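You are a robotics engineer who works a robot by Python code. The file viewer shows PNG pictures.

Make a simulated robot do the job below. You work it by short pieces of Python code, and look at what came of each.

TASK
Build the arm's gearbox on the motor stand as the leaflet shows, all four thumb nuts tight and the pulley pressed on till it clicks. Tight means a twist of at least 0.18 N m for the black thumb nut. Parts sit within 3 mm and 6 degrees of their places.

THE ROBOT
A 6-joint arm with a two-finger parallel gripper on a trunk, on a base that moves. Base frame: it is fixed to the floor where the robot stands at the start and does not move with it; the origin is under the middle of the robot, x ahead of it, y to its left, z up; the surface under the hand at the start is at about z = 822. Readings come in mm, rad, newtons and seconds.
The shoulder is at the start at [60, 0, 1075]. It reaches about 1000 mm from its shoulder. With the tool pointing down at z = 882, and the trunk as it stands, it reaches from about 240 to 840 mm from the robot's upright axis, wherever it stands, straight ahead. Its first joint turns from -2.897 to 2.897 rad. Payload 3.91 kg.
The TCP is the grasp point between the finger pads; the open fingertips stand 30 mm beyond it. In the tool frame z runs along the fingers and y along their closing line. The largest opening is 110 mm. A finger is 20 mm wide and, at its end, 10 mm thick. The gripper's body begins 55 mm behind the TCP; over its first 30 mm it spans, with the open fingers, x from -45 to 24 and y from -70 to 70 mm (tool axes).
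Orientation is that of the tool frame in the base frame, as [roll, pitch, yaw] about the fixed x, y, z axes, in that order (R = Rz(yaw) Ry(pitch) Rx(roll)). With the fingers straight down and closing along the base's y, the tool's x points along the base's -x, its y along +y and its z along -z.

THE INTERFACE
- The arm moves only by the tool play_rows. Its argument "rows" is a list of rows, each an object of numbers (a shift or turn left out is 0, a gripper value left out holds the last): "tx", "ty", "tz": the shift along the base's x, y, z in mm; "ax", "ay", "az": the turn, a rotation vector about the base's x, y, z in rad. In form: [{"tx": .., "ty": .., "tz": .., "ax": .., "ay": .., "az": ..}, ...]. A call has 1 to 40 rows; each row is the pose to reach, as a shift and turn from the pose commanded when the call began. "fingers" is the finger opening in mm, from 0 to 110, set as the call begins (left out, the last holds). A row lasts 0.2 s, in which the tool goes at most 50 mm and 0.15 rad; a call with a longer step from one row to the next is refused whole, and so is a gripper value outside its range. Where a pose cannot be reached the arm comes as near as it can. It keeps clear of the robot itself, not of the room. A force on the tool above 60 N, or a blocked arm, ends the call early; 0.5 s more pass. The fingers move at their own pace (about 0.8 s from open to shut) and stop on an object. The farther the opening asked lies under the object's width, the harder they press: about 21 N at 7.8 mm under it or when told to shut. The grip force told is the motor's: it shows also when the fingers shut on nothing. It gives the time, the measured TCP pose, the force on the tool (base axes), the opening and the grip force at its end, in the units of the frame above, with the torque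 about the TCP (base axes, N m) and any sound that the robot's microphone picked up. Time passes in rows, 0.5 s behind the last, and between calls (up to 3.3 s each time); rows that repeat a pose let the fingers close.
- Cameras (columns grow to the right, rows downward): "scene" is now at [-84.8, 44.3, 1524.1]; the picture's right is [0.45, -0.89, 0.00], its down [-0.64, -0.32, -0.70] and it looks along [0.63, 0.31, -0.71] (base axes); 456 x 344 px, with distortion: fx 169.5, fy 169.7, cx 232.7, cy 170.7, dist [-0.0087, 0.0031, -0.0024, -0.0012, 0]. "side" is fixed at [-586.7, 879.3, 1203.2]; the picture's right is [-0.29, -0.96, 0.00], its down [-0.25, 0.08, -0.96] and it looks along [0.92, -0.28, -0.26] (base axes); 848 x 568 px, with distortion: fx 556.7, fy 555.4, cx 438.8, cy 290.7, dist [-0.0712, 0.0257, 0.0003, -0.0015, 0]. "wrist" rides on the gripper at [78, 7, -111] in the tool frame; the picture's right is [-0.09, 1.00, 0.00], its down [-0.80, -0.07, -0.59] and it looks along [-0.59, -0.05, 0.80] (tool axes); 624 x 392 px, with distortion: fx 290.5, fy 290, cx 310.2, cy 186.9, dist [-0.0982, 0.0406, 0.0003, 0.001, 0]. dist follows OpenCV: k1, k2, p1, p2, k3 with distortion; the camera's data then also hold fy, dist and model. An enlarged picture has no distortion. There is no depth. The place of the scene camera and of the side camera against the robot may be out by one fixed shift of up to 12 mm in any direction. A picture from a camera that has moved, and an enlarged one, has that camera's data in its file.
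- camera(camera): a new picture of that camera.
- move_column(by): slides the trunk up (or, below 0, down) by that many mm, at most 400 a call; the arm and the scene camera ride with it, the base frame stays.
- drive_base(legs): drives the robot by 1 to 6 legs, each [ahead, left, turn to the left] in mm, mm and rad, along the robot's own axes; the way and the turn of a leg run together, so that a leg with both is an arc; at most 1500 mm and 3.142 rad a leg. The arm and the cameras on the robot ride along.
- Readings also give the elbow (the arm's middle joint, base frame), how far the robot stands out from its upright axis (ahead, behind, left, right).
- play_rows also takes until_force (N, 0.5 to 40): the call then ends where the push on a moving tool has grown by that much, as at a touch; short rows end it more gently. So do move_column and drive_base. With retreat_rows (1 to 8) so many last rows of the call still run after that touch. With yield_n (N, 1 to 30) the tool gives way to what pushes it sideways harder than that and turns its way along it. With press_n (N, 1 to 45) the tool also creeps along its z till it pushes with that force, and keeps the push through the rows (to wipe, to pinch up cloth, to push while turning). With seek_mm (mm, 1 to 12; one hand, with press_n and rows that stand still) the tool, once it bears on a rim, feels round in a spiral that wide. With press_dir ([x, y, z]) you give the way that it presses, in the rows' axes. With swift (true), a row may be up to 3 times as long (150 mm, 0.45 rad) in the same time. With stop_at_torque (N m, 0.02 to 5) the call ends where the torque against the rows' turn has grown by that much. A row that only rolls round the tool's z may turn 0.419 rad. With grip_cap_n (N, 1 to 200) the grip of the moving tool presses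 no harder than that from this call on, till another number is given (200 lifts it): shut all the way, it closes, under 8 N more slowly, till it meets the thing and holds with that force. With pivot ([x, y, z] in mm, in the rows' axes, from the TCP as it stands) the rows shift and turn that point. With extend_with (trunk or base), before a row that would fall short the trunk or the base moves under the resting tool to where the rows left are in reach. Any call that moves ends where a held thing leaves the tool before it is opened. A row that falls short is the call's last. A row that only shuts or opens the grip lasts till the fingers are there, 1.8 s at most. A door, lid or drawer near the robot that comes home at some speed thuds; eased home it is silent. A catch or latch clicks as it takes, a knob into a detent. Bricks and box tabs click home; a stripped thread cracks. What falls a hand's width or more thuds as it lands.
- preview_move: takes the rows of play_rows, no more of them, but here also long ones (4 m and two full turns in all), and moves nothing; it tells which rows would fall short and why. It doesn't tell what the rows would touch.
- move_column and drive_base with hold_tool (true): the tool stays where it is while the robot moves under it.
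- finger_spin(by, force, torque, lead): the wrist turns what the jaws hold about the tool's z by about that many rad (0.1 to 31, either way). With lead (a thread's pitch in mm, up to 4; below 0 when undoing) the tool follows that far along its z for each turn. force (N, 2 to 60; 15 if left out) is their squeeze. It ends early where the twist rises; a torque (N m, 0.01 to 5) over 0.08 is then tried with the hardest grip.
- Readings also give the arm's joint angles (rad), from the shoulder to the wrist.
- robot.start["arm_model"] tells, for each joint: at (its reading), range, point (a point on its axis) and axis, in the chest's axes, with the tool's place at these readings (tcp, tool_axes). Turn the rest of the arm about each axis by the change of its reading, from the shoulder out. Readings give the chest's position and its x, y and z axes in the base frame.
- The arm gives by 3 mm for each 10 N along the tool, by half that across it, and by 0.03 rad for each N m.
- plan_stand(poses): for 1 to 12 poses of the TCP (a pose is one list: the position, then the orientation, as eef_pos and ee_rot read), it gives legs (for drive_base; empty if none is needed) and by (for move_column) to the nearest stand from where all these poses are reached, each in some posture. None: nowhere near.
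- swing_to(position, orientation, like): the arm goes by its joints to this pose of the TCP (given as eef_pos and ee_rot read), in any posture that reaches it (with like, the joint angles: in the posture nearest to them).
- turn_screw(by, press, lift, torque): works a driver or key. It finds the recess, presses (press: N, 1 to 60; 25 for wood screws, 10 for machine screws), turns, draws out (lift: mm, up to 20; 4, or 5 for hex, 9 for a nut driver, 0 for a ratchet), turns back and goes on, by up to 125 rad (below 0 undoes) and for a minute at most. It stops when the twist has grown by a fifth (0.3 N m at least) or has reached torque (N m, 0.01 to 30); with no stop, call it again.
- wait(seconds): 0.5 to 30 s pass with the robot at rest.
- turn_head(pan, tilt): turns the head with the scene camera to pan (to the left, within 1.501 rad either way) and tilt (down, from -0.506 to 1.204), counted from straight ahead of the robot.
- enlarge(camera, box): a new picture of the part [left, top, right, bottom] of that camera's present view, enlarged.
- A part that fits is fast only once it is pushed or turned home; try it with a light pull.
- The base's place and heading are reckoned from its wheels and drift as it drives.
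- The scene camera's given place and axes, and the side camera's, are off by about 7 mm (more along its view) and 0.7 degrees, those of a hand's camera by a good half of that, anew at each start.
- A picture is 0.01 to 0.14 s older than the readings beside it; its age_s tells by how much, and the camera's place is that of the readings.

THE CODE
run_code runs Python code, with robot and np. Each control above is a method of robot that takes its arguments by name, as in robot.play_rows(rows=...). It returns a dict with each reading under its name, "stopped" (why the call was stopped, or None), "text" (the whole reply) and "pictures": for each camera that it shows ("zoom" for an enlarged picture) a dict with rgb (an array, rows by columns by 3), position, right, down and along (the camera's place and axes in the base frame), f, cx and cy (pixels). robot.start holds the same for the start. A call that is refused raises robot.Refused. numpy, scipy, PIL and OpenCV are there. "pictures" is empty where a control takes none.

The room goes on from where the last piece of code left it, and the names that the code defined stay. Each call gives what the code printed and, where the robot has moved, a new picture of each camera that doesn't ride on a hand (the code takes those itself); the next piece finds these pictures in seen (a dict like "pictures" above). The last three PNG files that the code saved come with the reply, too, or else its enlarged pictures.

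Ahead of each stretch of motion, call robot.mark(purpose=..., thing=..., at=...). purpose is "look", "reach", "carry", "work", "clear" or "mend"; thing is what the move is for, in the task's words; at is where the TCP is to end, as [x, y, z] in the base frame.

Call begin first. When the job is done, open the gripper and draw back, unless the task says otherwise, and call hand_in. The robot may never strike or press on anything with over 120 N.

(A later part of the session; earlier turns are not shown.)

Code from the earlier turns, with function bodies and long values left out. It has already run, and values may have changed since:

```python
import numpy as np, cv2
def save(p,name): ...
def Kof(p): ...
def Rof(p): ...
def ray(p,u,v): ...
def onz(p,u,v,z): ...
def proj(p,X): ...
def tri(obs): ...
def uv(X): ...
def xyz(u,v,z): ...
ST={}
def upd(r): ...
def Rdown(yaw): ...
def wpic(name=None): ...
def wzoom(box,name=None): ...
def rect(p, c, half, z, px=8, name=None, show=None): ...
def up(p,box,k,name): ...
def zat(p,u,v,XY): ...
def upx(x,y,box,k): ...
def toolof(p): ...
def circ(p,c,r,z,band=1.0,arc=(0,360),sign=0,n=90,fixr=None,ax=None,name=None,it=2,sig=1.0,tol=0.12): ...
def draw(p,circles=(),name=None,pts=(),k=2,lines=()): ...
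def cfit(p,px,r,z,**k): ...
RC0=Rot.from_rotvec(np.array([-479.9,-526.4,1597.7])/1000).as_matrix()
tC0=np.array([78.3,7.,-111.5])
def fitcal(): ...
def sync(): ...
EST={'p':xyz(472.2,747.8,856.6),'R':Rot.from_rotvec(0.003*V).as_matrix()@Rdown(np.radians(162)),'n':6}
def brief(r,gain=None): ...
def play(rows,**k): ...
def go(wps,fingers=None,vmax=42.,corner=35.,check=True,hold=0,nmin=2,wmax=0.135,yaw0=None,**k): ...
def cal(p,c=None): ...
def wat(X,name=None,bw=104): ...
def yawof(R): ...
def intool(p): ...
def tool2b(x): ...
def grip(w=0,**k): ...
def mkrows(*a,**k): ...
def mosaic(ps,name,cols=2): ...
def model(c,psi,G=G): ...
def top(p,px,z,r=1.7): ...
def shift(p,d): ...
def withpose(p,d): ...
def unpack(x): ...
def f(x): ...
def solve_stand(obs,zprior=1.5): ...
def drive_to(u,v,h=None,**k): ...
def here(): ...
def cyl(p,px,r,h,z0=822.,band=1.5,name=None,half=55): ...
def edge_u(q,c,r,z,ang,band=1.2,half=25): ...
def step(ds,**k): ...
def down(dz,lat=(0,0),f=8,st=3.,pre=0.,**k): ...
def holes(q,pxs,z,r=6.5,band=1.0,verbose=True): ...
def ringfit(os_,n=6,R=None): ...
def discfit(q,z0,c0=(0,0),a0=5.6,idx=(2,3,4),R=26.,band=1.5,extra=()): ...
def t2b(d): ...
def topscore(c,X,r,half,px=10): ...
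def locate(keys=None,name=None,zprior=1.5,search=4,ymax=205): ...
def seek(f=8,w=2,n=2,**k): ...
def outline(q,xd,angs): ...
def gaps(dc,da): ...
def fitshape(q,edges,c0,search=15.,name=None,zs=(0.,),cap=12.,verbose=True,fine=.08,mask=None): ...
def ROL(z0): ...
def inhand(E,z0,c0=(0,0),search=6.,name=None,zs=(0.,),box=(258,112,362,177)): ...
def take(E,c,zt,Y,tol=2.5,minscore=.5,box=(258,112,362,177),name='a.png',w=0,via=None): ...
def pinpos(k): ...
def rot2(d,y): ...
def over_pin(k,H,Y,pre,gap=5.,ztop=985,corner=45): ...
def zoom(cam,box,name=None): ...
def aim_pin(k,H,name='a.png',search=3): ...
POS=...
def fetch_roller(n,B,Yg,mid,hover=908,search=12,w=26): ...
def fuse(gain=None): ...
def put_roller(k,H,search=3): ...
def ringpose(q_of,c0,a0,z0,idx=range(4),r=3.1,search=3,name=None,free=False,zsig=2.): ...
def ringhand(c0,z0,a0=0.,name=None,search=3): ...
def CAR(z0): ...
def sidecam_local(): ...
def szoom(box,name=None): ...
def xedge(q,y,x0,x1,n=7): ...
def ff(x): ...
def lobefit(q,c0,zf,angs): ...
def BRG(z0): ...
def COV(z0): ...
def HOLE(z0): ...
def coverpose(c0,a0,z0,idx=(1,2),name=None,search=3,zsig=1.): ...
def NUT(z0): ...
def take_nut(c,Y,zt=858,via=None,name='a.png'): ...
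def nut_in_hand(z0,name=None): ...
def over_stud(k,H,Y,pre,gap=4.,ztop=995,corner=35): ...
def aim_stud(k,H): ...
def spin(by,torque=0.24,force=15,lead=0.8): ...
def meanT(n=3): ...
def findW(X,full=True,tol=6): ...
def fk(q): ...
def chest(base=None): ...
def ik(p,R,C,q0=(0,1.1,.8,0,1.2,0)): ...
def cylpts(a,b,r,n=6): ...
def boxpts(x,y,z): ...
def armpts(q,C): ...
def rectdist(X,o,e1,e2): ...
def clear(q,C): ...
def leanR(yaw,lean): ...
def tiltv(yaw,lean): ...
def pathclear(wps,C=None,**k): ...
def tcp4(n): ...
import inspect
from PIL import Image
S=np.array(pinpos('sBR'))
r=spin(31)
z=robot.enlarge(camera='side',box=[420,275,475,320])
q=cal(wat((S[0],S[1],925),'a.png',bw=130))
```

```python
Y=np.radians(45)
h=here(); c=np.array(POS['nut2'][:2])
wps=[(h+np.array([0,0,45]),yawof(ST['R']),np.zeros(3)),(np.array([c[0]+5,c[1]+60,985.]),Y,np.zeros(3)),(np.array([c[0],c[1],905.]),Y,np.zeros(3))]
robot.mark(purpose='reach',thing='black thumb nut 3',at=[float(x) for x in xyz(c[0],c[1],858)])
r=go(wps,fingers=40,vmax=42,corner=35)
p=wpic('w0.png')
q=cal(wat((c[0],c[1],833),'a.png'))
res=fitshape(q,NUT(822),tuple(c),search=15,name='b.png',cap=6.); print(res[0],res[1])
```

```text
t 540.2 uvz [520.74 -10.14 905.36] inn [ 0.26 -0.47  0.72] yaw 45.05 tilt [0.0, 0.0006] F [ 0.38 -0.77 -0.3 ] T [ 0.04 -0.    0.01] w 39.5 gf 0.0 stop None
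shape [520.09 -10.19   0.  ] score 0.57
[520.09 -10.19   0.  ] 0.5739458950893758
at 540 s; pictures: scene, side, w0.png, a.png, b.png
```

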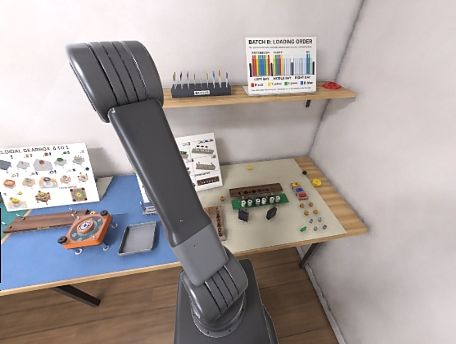

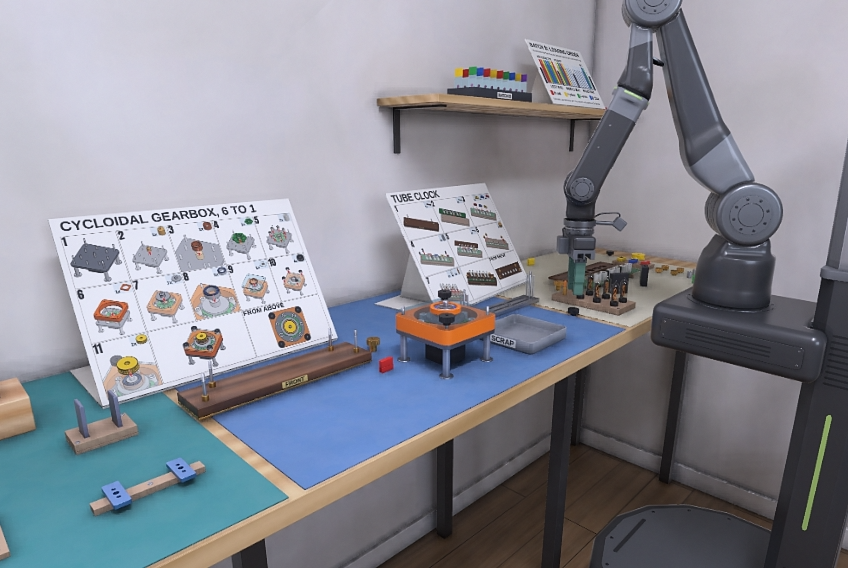

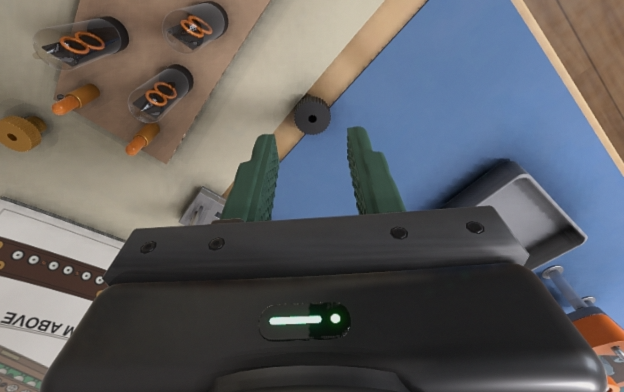

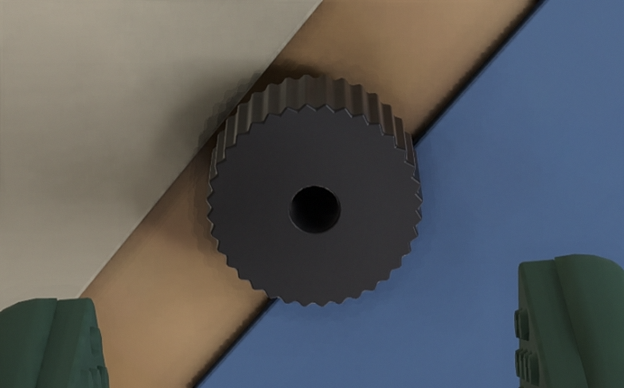

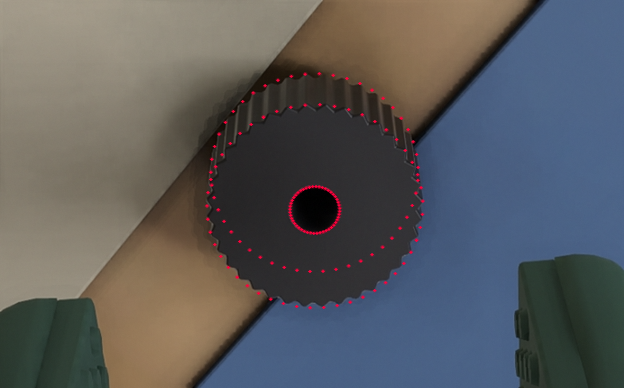

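```python
c=res[0][:2]
H=take_nut(c,Y,zt=856)
print(H, here())
```

```text
t 541.6 uvz [519.61 -10.03 855.88] inn [-1.45  0.49 -0.37] yaw 45.04 tilt [-0.0005, 0.0007] F [ 0.62 -0.11  0.5 ] T [-0.03  0.03  0.01] w 39.5 gf 0.0 stop None
shape [ 0.   -0.64  0.  ] score 0.51
t 542.3 uvz [519.74  -9.96 855.73] inn [ 0.51  0.26 -0.59] yaw 45.08 tilt [-0.0011, 0.001] F [-0.44  0.24 -0.7 ] T [ 0.03 -0.04  0.03] w 24.8 gf 21.2 stop None
    ['mean force: [0.12, 0.04, -0.03]']
shape [-0.36  0.2   0.  ] score 0.56
[ -0.36   0.2  -33.88] [519.74  -9.96 855.73]
at 542 s; pictures: scene, side, a.png
```

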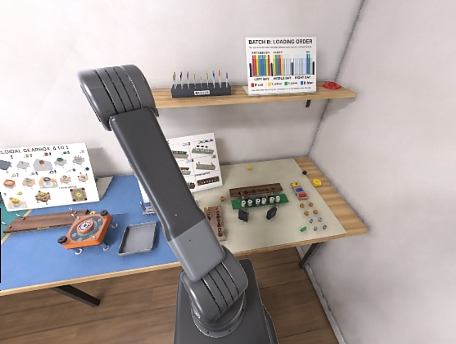

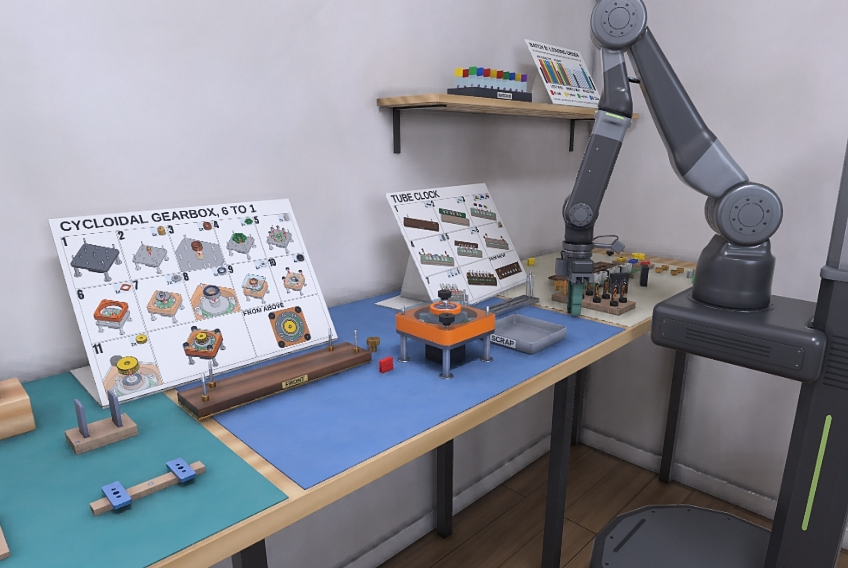

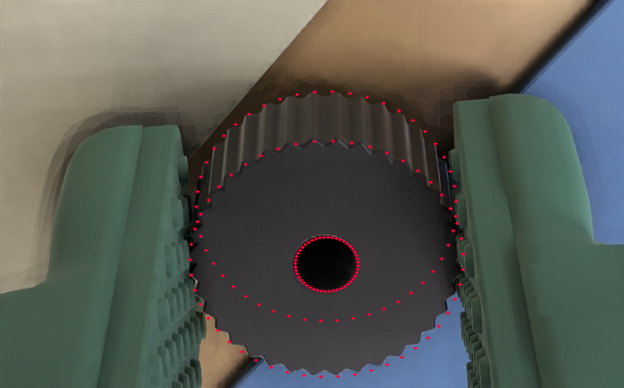

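```python
qi=intool(wzoom((258,112,362,177)))
for zb in (-33,-34,-35,-36,-37,-38):
    res=fitshape(qi,NUT(zb),(0,0),search=3,name=None,cap=6.,verbose=False); print(zb,res[0],round(res[1],3))
res=fitshape(qi,NUT(822),(0,0),search=3,name='b.png',cap=6.,verbose=False); print(822,res[0],round(res[1],3))
print(qi['position'])
```

```text
-33 [-1.    0.12  0.  ] 0.522
-34 [-0.28  0.04  0.  ] 0.541
-35 [ 0.2  -0.12  0.  ] 0.573
-36 [ 0.84 -0.04  0.  ] 0.609
-37 [ 1.4  -0.12  0.  ] 0.611
-38 [ 1.96 -0.12  0.  ] 0.586
822 [-4.2 -4.2  0. ] 0.0
[-74.95 -33.03 118.66]
at 542 s; pictures: b.png
```

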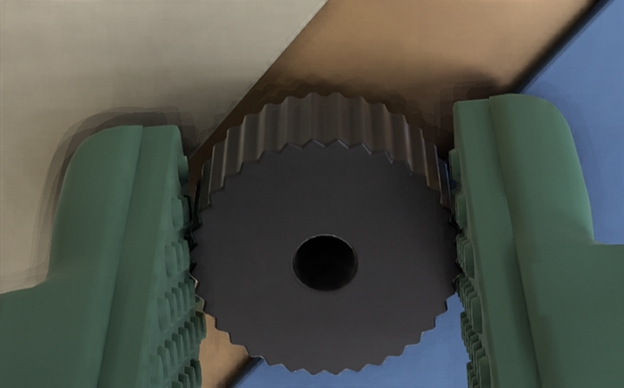

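```python
H=np.array([0.9,-0.05,-36.1])
h=here(); S=np.array(pinpos('sBL')); print(S)
robot.mark(purpose='carry',thing='black thumb nut 3',at=[float(x) for x in xyz(S[0],S[1],952)])
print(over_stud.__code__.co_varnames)
pre=[(h+np.array([0,0,60]),Y),(np.array([530,120,1000.]),Y)]
r=over_stud('sBL',H,Y,pre,gap=5.0,ztop=1000)
print(here())
_=locate(['sBL','sFR'],name='c.png')
d,gap=aim_stud('sBL',H)
q=cal(wat((S[0],S[1],925),'a.png',bw=130))
z=robot.enlarge(camera='side',box=[375,275,430,320]); Image.fromarray(z['pictures']['zoom']['rgb']).save('s.png')
```

```text
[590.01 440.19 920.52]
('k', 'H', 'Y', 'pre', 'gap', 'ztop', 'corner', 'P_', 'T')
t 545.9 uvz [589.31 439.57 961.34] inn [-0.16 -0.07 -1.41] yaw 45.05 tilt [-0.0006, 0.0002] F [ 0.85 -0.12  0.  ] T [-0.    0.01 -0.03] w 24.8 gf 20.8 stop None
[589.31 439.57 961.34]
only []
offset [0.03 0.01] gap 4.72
at 546 s; pictures: scene, side, c.png, a.png, s.png
```

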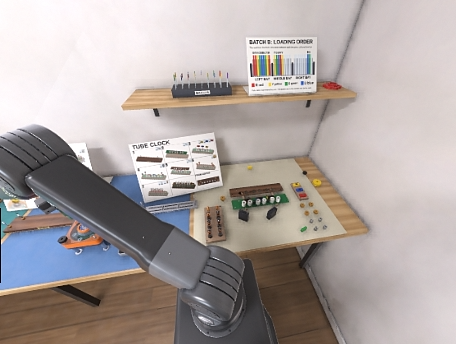

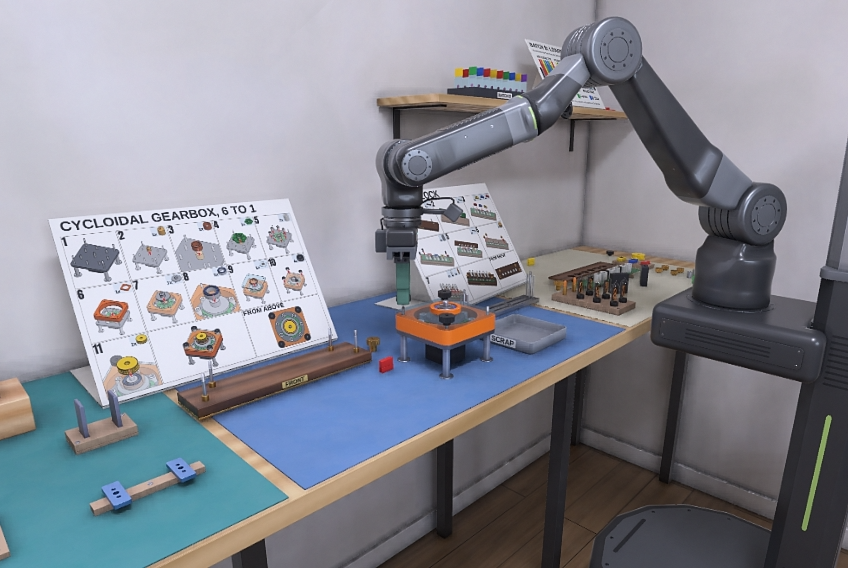

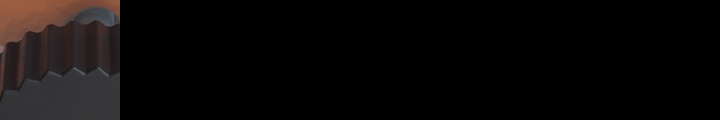

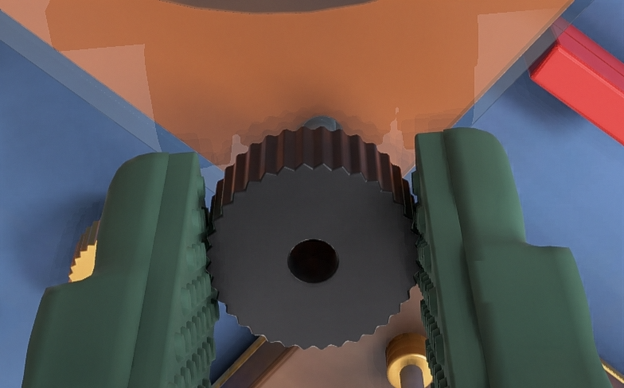

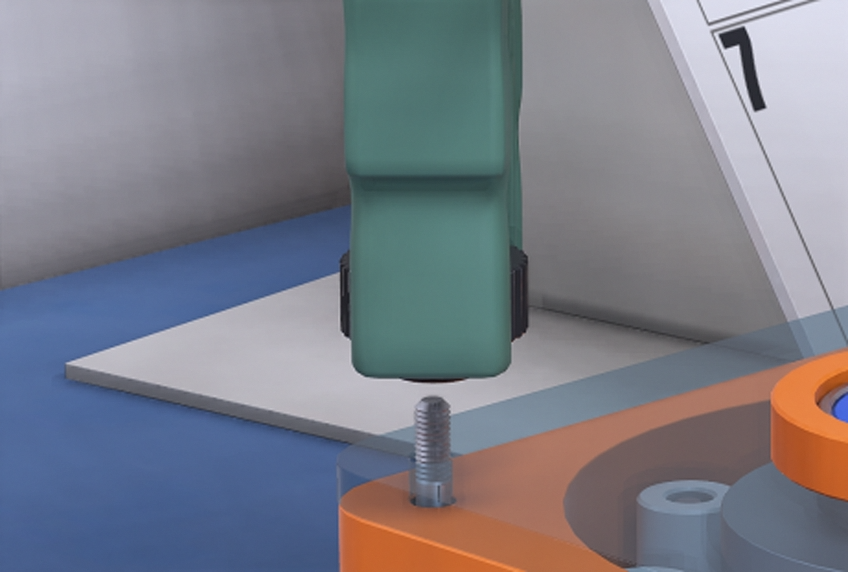

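```python
for zz in (906,908,910,912):
    print(zz, proj(q,np.array([S[0],S[1],zz])), proj(q,xyz(S[0],S[1],zz)))
hh=here()
res=fitshape(q,NUT(hh[2]-36.1),(S[0],S[1]),search=3,name='b.png',cap=6.); print(res[0]-np.r_[S[:2],0])
z=wzoom((290,105,330,130),'c.png')
```

```text
906 [[-3443.14  -952.1 ]] [[311.55 131.88]]
908 [[-3491.94  -956.55]] [[311.59 138.22]]
910 [[-3542.03  -961.12]] [[311.64 144.67]]
912 [[-3593.46  -965.81]] [[311.69 151.22]]
shape [589.97 440.15   0.  ] score 0.71
[-0.04 -0.04  0.  ]
at 546 s; pictures: b.png, c.png
```

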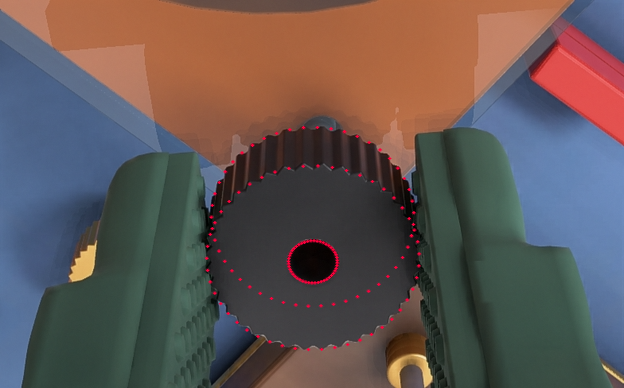

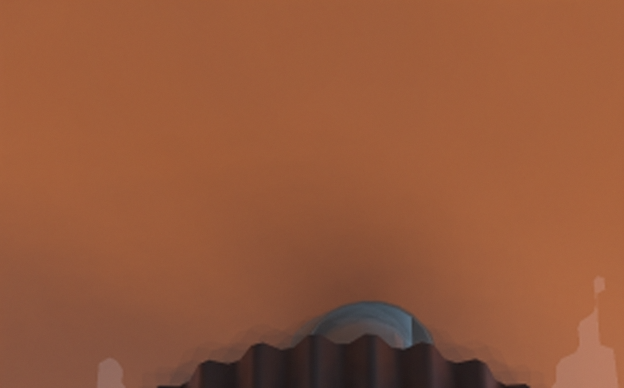

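```python
r=down(gap+10,(-0.45,0.83),f=5,st=2)
hh=here(); print(hh, 'nut bottom above plate', hh[2]-36.1-881.3)
q=cal(wat((S[0],S[1],925),'a.png',bw=130))
z=robot.enlarge(camera='side',box=[375,275,430,320]); Image.fromarray(z['pictures']['zoom']['rgb']).save('s.png')
```

```text
t 548.4 uvz [589.62 440.02 951.07] inn [ 0.76 -0.39  4.45] yaw 45.07 tilt [-0.0008, 0.0005] F [ 1.16 -1.43  0.5 ] T [0.02 0.01 0.  ] w 24.4 gf 21.2 stop stopped in row 10: the force on the tool changed by as much as was asked; the commanded pose now lies on the row's line, as far along as the tool got
    ["stopped in row 10: the force on the tool changed by as much as was asked; the commanded pose now lies on the row's line, as far along as the tool got"]
[589.62 440.02 951.07] nut bottom above plate 33.66894272787442
at 548 s; pictures: scene, side, a.png, s.png
```

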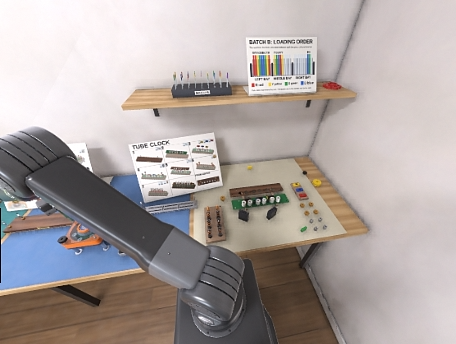

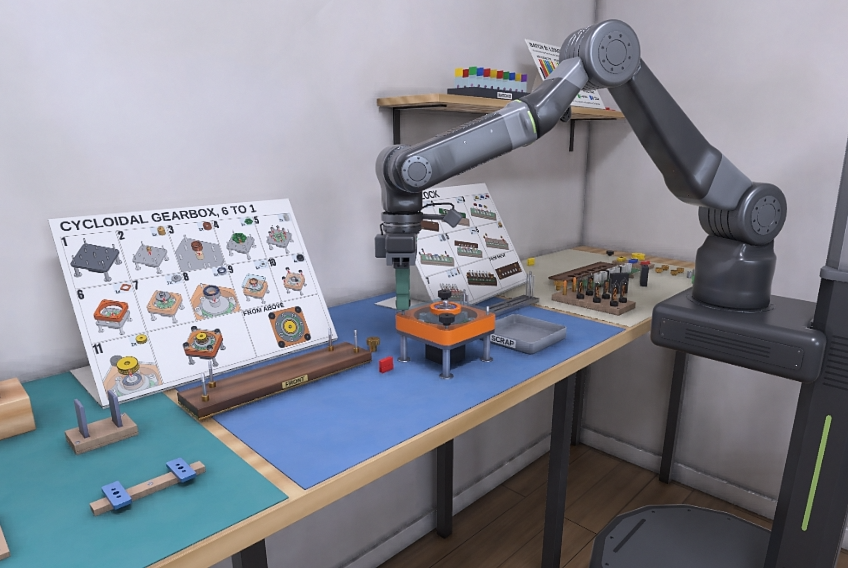

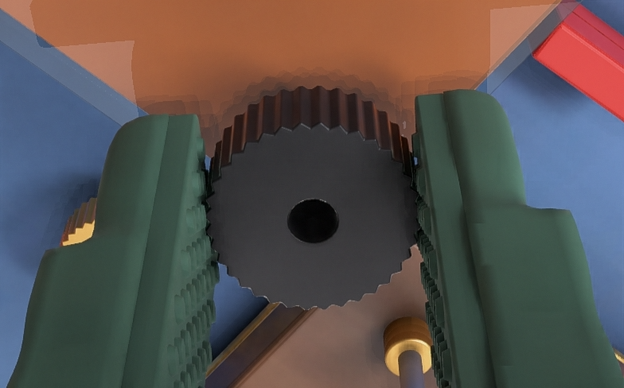

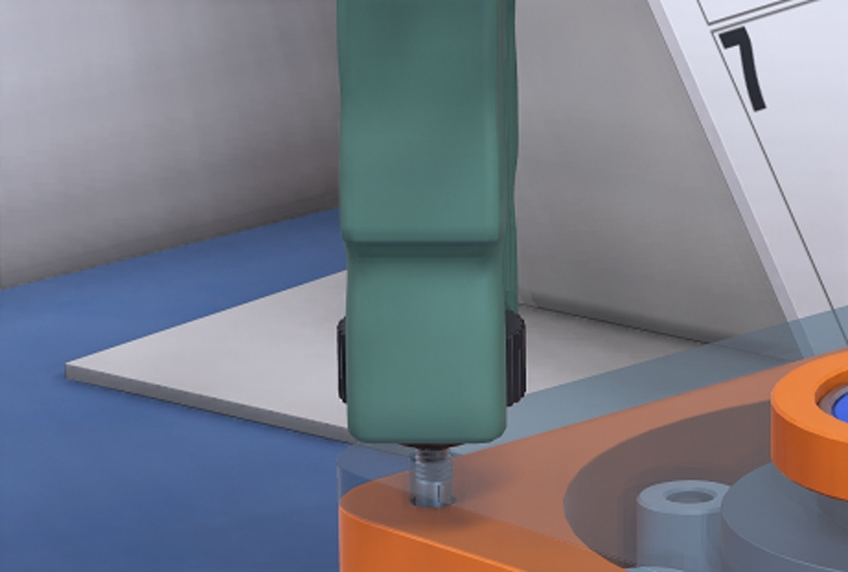

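```python
robot.mark(purpose='work',thing='black thumb nut 3',at=[float(x) for x in xyz(S[0],S[1],948)])
r=spin(31)
z=robot.enlarge(camera='side',box=[375,275,430,320]); Image.fromarray(z['pictures']['zoom']['rgb']).save('s.png')
```

```text
t 606.9 uvz [589.93 440.72 950.25] inn [ 0.32  0.7  -0.82] yaw -85.3 tilt [0.0011, -0.0031] F [ 0.41 -1.13 -0.3 ] T [ 0.01 -0.   -0.01] w 38.8 gf 0.1 stop None
    ['mean force: [0.46, 0.2, 0.04]', 'fingers rolled: 17.977', 'strokes: 7']
   q [-1.075, 1.037, 0.0, 0.916, -0.002, 1.187, 2.576]
at 607 s; pictures: scene, side, s.png
```

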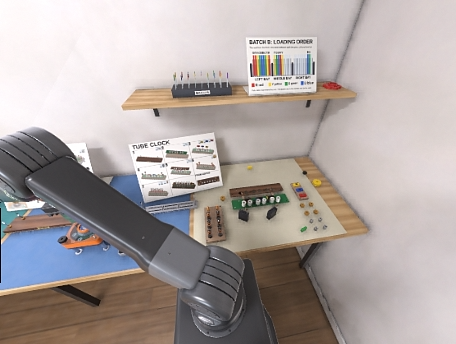

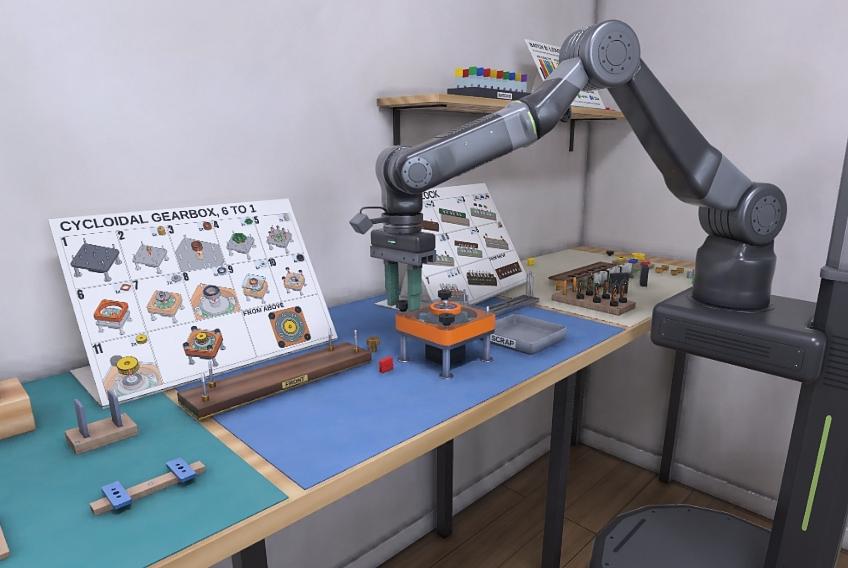

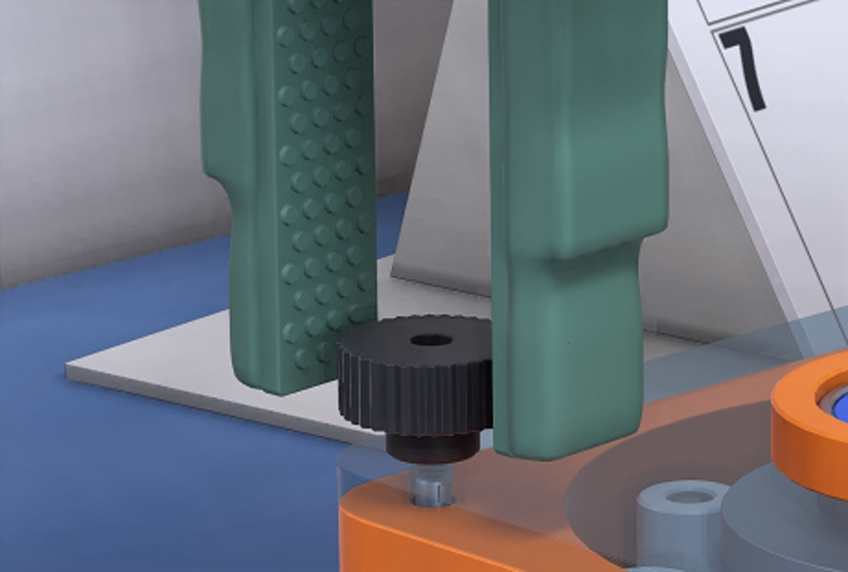

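```python
r=spin(31)
z=robot.enlarge(camera='side',box=[375,275,430,320]); Image.fromarray(z['pictures']['zoom']['rgb']).save('s.png')
q=cal(wat((S[0],S[1],925),'a.png',bw=130))
for z0 in (910,911,912,913,914):
    res=fitshape(q,NUT(z0),(S[0],S[1]),search=4,name=None,cap=6.,verbose=False); print(z0,res[0],round(res[1],3))
```

```text
t 651.8 uvz [589.71 440.16 949.3 ] inn [-0.22 -0.56 -0.96] yaw -23.78 tilt [0.0009, -0.0064] F [-0.32  1.08  0.8 ] T [-0.    0.04 -0.02] w 38.3 gf 0.0 stop the twist at the wrist rose to the torque asked for
    ['mean force: [0.04, -0.19, 0.08]', 'fingers rolled: 8.255', 'strokes: 5', 'stopped: the twist at the wrist rose to the torque asked for']
   q [-1.075, 1.042, 0.0, 0.909, -0.003, 1.194, 1.501]
910 [590.57 439.15   0.  ] 0.66
911 [590.09 439.39   0.  ] 0.68
912 [589.61 439.71   0.  ] 0.683
913 [589.13 439.95   0.  ] 0.659
914 [588.65 440.27   0.  ] 0.62
at 652 s; pictures: scene, side, s.png, a.png
```

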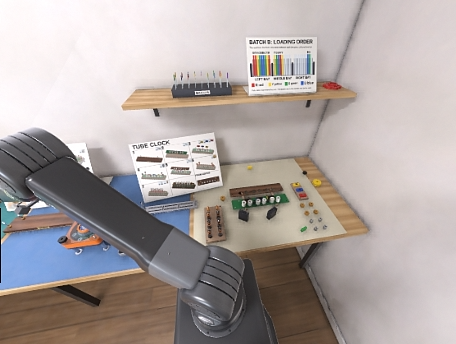

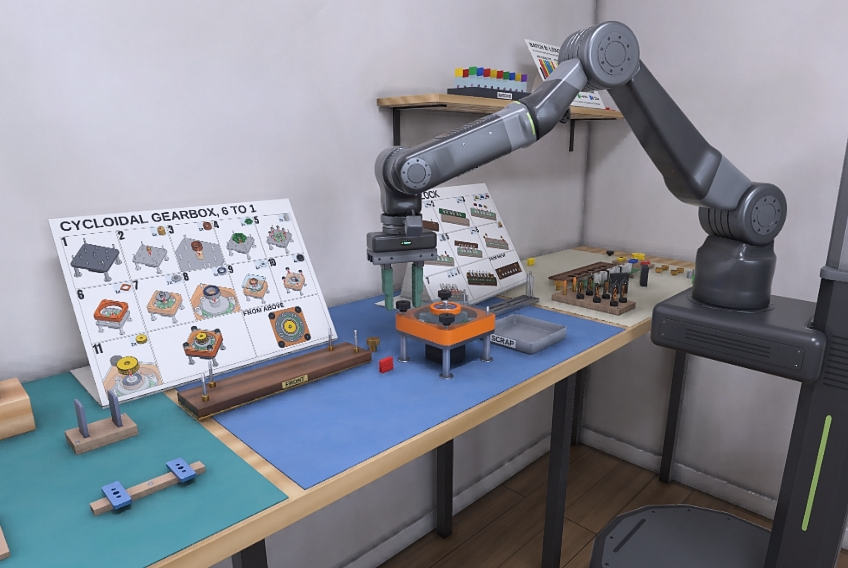

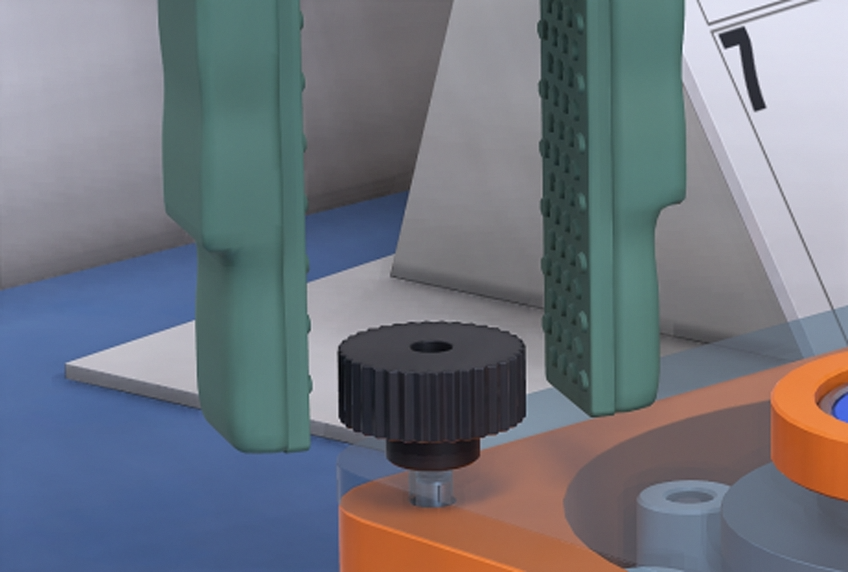

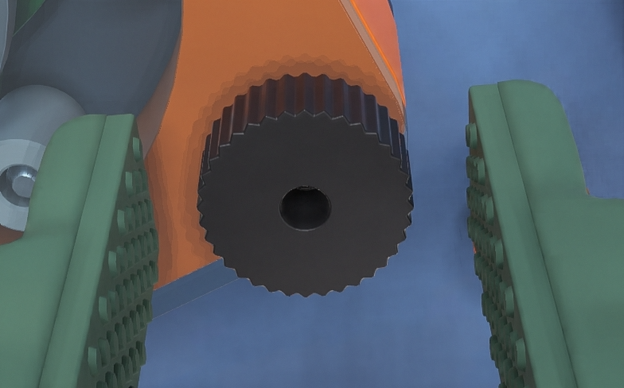

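```python
qs=zoom('scene',[280,150,350,205],'c.png')
print(POS)
z=zoom('side',[570,225,710,320],'s.png')
```

```text
{'w3': array([ 480.51, -284.46,  840.  ]), 'w4': array([ 443.36, -357.03,    0.  ]), 'w6': array([ 556.29, -315.34,    0.  ]), 'w7': array([ 851.6 , -370.83,  840.  ]), 'w5': array([ 879.68, -653.57,    0.  ]), 'nut4': array([ 919.16, -233.07,  836.  ]), 'nut3': array([ 795.71, -693.39,  837.  ]), 'carrier': array([ 796.49, -295.8 ,  845.  ]), 'cover': array([ 858.53, -503.41,  836.  ]), 'pulley': array([ 713.37, -706.23,  838.  ]), 'nut2': array([520.61,  -9.91, 836.  ]), 'nut1': array([460.04, 503.6 , 837.  ]), 'brg': array([518.43, 580.68, 834.  ])}
at 652 s; pictures: c.png, s.png
```

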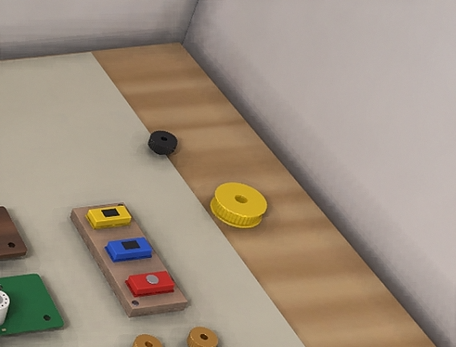

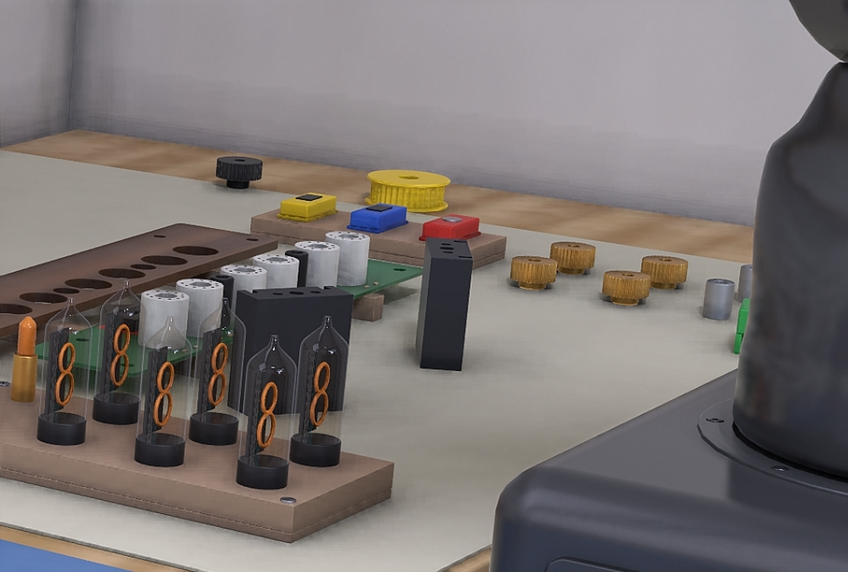

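```python
for nm,px,zz in (('nut',(163.5,138.5),837),('pulley',(241,199.5),837),('corner',(184,42),820),('edge',(435,346),820),('edge2',(300,183),820)):
    X=onz(qs,px[0],px[1],zz); print(nm, uv(X))
print(ST['base'], uv(np.array([*ST['base'][:2],0])))
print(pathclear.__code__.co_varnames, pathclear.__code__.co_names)
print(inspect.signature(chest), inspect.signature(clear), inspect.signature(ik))
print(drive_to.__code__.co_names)
```

```text
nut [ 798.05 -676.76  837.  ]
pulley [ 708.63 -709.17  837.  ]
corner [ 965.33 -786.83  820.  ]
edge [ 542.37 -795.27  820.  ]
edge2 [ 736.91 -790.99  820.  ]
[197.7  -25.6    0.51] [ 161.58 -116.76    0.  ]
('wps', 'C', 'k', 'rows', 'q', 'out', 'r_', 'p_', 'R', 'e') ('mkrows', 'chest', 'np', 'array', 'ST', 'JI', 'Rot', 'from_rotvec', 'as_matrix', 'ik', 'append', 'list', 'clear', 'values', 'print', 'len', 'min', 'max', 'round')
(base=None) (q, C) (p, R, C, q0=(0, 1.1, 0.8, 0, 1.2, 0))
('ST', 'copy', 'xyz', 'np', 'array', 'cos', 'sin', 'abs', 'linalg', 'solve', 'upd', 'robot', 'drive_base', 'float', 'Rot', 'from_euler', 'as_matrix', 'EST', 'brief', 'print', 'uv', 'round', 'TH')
at 652 s; pictures: none, as the robot has not moved
```

```python
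nb=xyz(165,-220,0); Cn=chest(np.array([nb[0],nb[1],ST['base'][2]]))
print(Cn if not isinstance(Cn,dict) else Cn.keys())
def Rof(yaw): return leanR(yaw,0.)
for nm,P in (('nut',(797,-688,858)),('nut hover',(797,-688,915)),('pul',(708,-722,850)),('pul hover',(708,-722,915))):
    for yw in (-20,-40,-60,-75,-90):
        out=ik(xyz(*P),Rof(np.radians(yw)),Cn)
        qq=out[0] if isinstance(out,tuple) else out
        print(nm,yw,np.round(qq,2), out[1] if isinstance(out,tuple) else '', {k:round(float(v),1) for k,v in clear(qq,Cn).items()})
```

```text
[[   0.87   -0.48    0.    274.39]
 [   0.48    0.87    0.     18.33]
 [   0.      0.      1.   1075.  ]
 [   0.      0.      0.      1.  ]]
nut -20 [ 0.79  1.39  0.44 -0.    1.31 -0.43] 2.799159581599335e-13 {'leaflet': 326.3, 'wall': 66.8, 'side': 38.0, 'shelf': 125.2}
nut -40 [ 0.79  1.39  0.44 -0.    1.31 -0.08] 2.5774737178599593e-13 {'leaflet': 326.3, 'wall': 66.8, 'side': 42.9, 'shelf': 125.2}
nut -60 [ 0.79  1.39  0.44 -0.    1.31  0.27] 6.714559334208616e-13 {'leaflet': 326.2, 'wall': 66.8, 'side': 56.2, 'shelf': 125.2}
nut -75 [ 0.79  1.39  0.44 -0.    1.31  0.53] 3.2278446263605295e-13 {'leaflet': 326.2, 'wall': 66.8, 'side': 62.8, 'shelf': 125.3}
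nut -90 [ 0.79  1.39  0.44 -0.    1.31  0.79] 1.445270842112553e-13 {'leaflet': 326.2, 'wall': 66.7, 'side': 67.0, 'shelf': 125.3}
nut hover -20 [ 0.79  1.31  0.43 -0.    1.39 -0.43] 4.608292807863056e-13 {'leaflet': 336.6, 'wall': 67.0, 'side': 38.0, 'shelf': 88.1}
nut hover -40 [ 0.79  1.31  0.43 -0.    1.39 -0.08] 8.691002820718587e-14 {'leaflet': 336.6, 'wall': 67.0, 'side': 42.9, 'shelf': 88.1}
nut hover -60 [ 0.79  1.31  0.43 -0.    1.39  0.27] 3.0749755318477183e-13 {'leaflet': 336.6, 'wall': 66.9, 'side': 56.2, 'shelf': 88.2}
nut hover -75 [ 0.79  1.31  0.43 -0.    1.39  0.53] 3.4225204871080186e-13 {'leaflet': 336.6, 'wall': 66.9, 'side': 62.8, 'shelf': 88.2}
nut hover -90 [ 0.79  1.31  0.43 -0.    1.39  0.79] 3.022488923802492e-13 {'leaflet': 336.6, 'wall': 66.9, 'side': 67.0, 'shelf': 88.2}
pul -20 [ 0.91  1.32  0.62 -0.    1.21 -0.55] 1.7949523076954068e-13 {'leaflet': 382.1, 'wall': 151.2, 'side': 4.0, 'shelf': 138.1}
pul -40 [ 0.91  1.32  0.62 -0.    1.21 -0.2 ] 5.360038141107734e-13 {'leaflet': 382.1, 'wall': 151.2, 'side': 8.9, 'shelf': 138.1}
pul -60 [ 0.91  1.32  0.62 -0.    1.21  0.15] 5.108602256859374e-13 {'leaflet': 382.1, 'wall': 151.2, 'side': 22.2, 'shelf': 138.1}
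pul -75 [ 0.91  1.32  0.62 -0.    1.21  0.41] 2.979935739974311e-13 {'leaflet': 382.1, 'wall': 151.1, 'side': 28.8, 'shelf': 138.1}
pul -90 [ 0.91  1.32  0.62 -0.    1.21  0.67] 2.887073317977599e-13 {'leaflet': 382.1, 'wall': 151.1, 'side': 33.0, 'shelf': 138.1}
pul hover -20 [ 0.91  1.23  0.61 -0.    1.3  -0.55] 3.8802124896027856e-13 {'leaflet': 394.3, 'wall': 151.1, 'side': 4.0, 'shelf': 94.9}
pul hover -40 [ 0.91  1.23  0.61 -0.    1.3  -0.2 ] 5.842155560422465e-13 {'leaflet': 394.3, 'wall': 151.1, 'side': 8.9, 'shelf': 94.9}
pul hover -60 [ 0.91  1.23  0.61 -0.    1.3   0.15] 3.49721548553715e-13 {'leaflet': 394.3, 'wall': 151.1, 'side': 22.2, 'shelf': 94.9}
pul hover -75 [ 0.91  1.23  0.61 -0.    1.3   0.41] 3.501638908993336e-13 {'leaflet': 394.3, 'wall': 151.1, 'side': 28.8, 'shelf': 94.9}
pul hover -90 [ 0.91  1.23  0.61 -0.    1.3   0.67] 4.966444364877327e-13 {'leaflet': 394.2, 'wall': 151.0, 'side': 33.0, 'shelf': 94.9}
at 652 s; pictures: none, as the robot has not moved
```

```python
h=here(); y0=yawof(ST['R']); Y=np.radians(-80); Z3=np.zeros(3)
c=np.array([797,-686.])
wps=[(h+np.array([0,0,48]),y0,Z3),(np.array([600,100,1005.]),np.radians(-35),Z3),(np.array([630,-300,1000.]),np.radians(-55),Z3),(np.array([c[0]-3.4,c[1]+103.2,925.]),Y,Z3)]
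pc=pathclear(wps)
ok=pc[:,:4].min()>35
print(ok)
if ok:
    robot.mark(purpose='reach',thing='black thumb nut 4',at=[float(x) for x in xyz(c[0],c[1],858)])
    r=go(wps,fingers=40,vmax=45,corner=40)
    r=drive_to(165,-220)
    print(here())
    p=wpic('w0.png')
    q=cal(wat((c[0],c[1],833),'a.png',bw=130))
    res=fitshape(q,NUT(822),tuple(c),search=20,name='b.png',cap=6.); print(res[0],res[1])
```

```text
29 min leaflet, wall, side, shelf [143.6  79.9 169.1  53.9] ik 0.0 min wrist bend 0.86
True
Traceback (most recent call last):
  File "code20", line 11, in toolof
    R=Rof(p)@RC0.T; return np.array(p['position'])-R@tC0, R
      ~~~^^^
  File "code148", line 3, in Rof
    def Rof(yaw): return leanR(yaw,0.)
                         ~~~~~^^^^^^^^
  File "code120", line 30, in leanR
    def leanR(yaw,lean): return Rdown(yaw)@Rot.from_euler('y',-lean).as_matrix()
                                ~~~~~^^^^^
  File "code12", line 14, in Rdown
    return Rot.from_euler('z',yaw+TH).as_matrix()@np.diag([-1.,1,-1])
                              ~~~^~~
TypeError: unsupported operand type(s) for +: 'dict' and 'float'
at 658 s; pictures: scene, side
```

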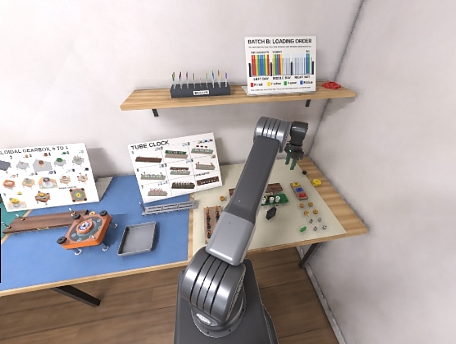

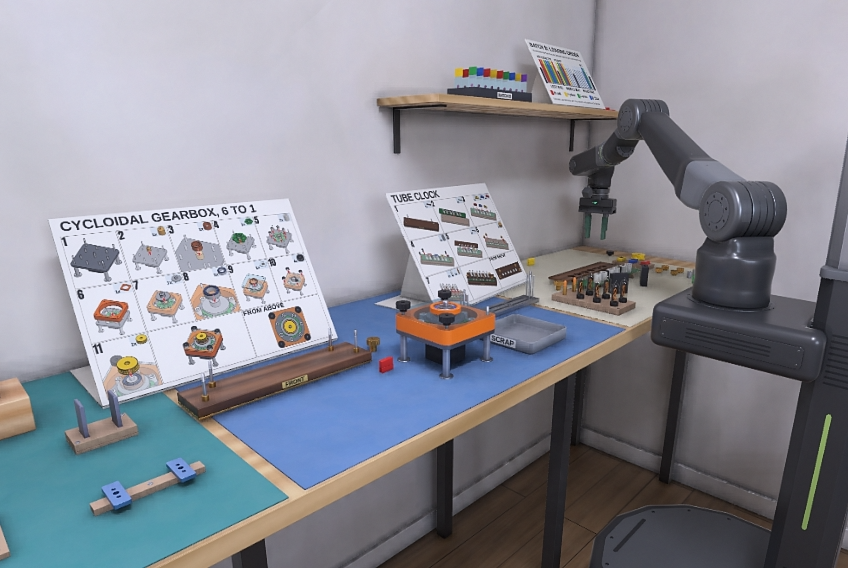

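```python
print(RC0, tC0)
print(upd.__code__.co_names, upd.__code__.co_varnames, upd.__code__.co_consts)
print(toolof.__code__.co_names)
import dis
users=[k for k,v in globals().items() if callable(v) and hasattr(v,'__code__') and 'Rof' in v.__code__.co_names]
print(users)
print(ST['p'],ST['base'],EST)
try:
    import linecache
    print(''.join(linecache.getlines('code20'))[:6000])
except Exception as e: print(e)
```

```text
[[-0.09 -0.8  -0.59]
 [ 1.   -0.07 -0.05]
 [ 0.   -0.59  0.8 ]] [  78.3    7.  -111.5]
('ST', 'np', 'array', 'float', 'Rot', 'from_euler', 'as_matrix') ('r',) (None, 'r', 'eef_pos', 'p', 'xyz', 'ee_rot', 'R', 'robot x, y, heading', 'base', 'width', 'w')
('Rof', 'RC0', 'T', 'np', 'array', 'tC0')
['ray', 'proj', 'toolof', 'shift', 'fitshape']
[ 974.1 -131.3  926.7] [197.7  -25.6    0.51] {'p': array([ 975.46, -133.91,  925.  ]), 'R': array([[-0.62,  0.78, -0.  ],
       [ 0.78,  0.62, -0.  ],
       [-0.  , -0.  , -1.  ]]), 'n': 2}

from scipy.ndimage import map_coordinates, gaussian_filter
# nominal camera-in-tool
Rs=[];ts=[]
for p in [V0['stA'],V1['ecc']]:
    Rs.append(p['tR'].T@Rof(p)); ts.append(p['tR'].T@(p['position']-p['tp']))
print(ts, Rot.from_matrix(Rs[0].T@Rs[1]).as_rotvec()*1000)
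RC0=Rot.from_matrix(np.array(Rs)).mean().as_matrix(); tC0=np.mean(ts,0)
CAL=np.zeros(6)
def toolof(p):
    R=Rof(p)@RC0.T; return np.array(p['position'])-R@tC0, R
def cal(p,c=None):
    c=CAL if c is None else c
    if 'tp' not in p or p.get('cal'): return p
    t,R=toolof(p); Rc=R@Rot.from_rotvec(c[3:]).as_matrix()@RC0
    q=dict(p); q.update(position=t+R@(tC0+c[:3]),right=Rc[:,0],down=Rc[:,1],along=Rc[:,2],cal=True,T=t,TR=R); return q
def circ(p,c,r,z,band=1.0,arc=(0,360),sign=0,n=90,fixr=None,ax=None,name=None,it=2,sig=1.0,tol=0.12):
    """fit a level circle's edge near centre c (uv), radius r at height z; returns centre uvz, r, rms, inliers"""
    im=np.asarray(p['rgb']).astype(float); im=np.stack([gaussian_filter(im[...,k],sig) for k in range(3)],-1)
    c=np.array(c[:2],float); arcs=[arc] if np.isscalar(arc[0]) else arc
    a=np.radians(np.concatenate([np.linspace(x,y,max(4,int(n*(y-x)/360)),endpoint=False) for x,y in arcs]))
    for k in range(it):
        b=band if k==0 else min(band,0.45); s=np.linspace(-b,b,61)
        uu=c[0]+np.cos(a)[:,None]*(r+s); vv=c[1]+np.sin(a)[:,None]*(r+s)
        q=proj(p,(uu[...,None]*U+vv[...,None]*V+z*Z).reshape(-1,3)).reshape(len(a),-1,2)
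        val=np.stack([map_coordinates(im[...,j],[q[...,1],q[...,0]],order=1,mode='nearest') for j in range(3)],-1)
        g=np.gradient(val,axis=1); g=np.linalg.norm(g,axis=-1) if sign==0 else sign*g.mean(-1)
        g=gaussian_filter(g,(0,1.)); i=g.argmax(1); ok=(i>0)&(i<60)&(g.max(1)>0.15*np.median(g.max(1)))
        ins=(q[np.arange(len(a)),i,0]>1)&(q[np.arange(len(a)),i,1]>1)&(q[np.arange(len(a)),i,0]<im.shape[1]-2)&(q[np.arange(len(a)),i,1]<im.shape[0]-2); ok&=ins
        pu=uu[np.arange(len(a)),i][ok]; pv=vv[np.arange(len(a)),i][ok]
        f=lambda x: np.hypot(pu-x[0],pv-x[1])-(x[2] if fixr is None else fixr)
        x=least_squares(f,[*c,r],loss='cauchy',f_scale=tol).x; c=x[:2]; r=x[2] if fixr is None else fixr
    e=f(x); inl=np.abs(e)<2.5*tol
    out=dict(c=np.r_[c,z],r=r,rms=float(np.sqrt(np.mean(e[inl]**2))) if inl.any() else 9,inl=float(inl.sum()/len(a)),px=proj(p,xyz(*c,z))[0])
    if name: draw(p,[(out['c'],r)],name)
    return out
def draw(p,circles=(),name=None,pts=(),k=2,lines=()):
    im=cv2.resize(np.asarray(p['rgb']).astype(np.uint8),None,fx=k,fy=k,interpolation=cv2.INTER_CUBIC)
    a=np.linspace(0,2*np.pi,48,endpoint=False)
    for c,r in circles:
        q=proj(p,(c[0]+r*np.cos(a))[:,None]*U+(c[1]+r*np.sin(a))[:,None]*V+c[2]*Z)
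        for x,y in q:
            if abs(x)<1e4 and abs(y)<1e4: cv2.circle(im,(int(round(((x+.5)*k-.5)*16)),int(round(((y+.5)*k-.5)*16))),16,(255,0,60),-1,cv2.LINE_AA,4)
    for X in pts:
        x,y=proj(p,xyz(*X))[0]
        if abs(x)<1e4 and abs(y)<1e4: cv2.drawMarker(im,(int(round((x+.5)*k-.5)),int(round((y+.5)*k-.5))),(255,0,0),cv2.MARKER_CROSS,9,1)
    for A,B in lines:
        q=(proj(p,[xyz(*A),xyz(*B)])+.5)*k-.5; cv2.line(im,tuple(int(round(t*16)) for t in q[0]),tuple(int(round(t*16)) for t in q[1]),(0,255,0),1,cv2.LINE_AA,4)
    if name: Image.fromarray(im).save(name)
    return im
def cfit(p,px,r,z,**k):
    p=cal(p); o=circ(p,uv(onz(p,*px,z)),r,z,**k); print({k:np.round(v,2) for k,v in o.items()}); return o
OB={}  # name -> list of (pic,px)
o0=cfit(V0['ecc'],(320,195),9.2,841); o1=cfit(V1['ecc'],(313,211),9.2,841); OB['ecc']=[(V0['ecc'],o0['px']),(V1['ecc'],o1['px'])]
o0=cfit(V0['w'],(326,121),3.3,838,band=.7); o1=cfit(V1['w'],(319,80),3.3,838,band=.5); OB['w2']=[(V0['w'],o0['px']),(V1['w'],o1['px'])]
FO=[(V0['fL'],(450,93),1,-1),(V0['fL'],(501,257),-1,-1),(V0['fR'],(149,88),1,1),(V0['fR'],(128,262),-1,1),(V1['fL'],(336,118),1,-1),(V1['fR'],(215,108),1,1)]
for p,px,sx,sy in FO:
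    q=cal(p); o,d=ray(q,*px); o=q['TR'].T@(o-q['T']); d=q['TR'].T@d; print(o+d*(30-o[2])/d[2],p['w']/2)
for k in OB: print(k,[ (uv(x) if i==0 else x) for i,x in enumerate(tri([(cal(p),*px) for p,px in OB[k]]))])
at 658 s; pictures: none, as the robot has not moved
```

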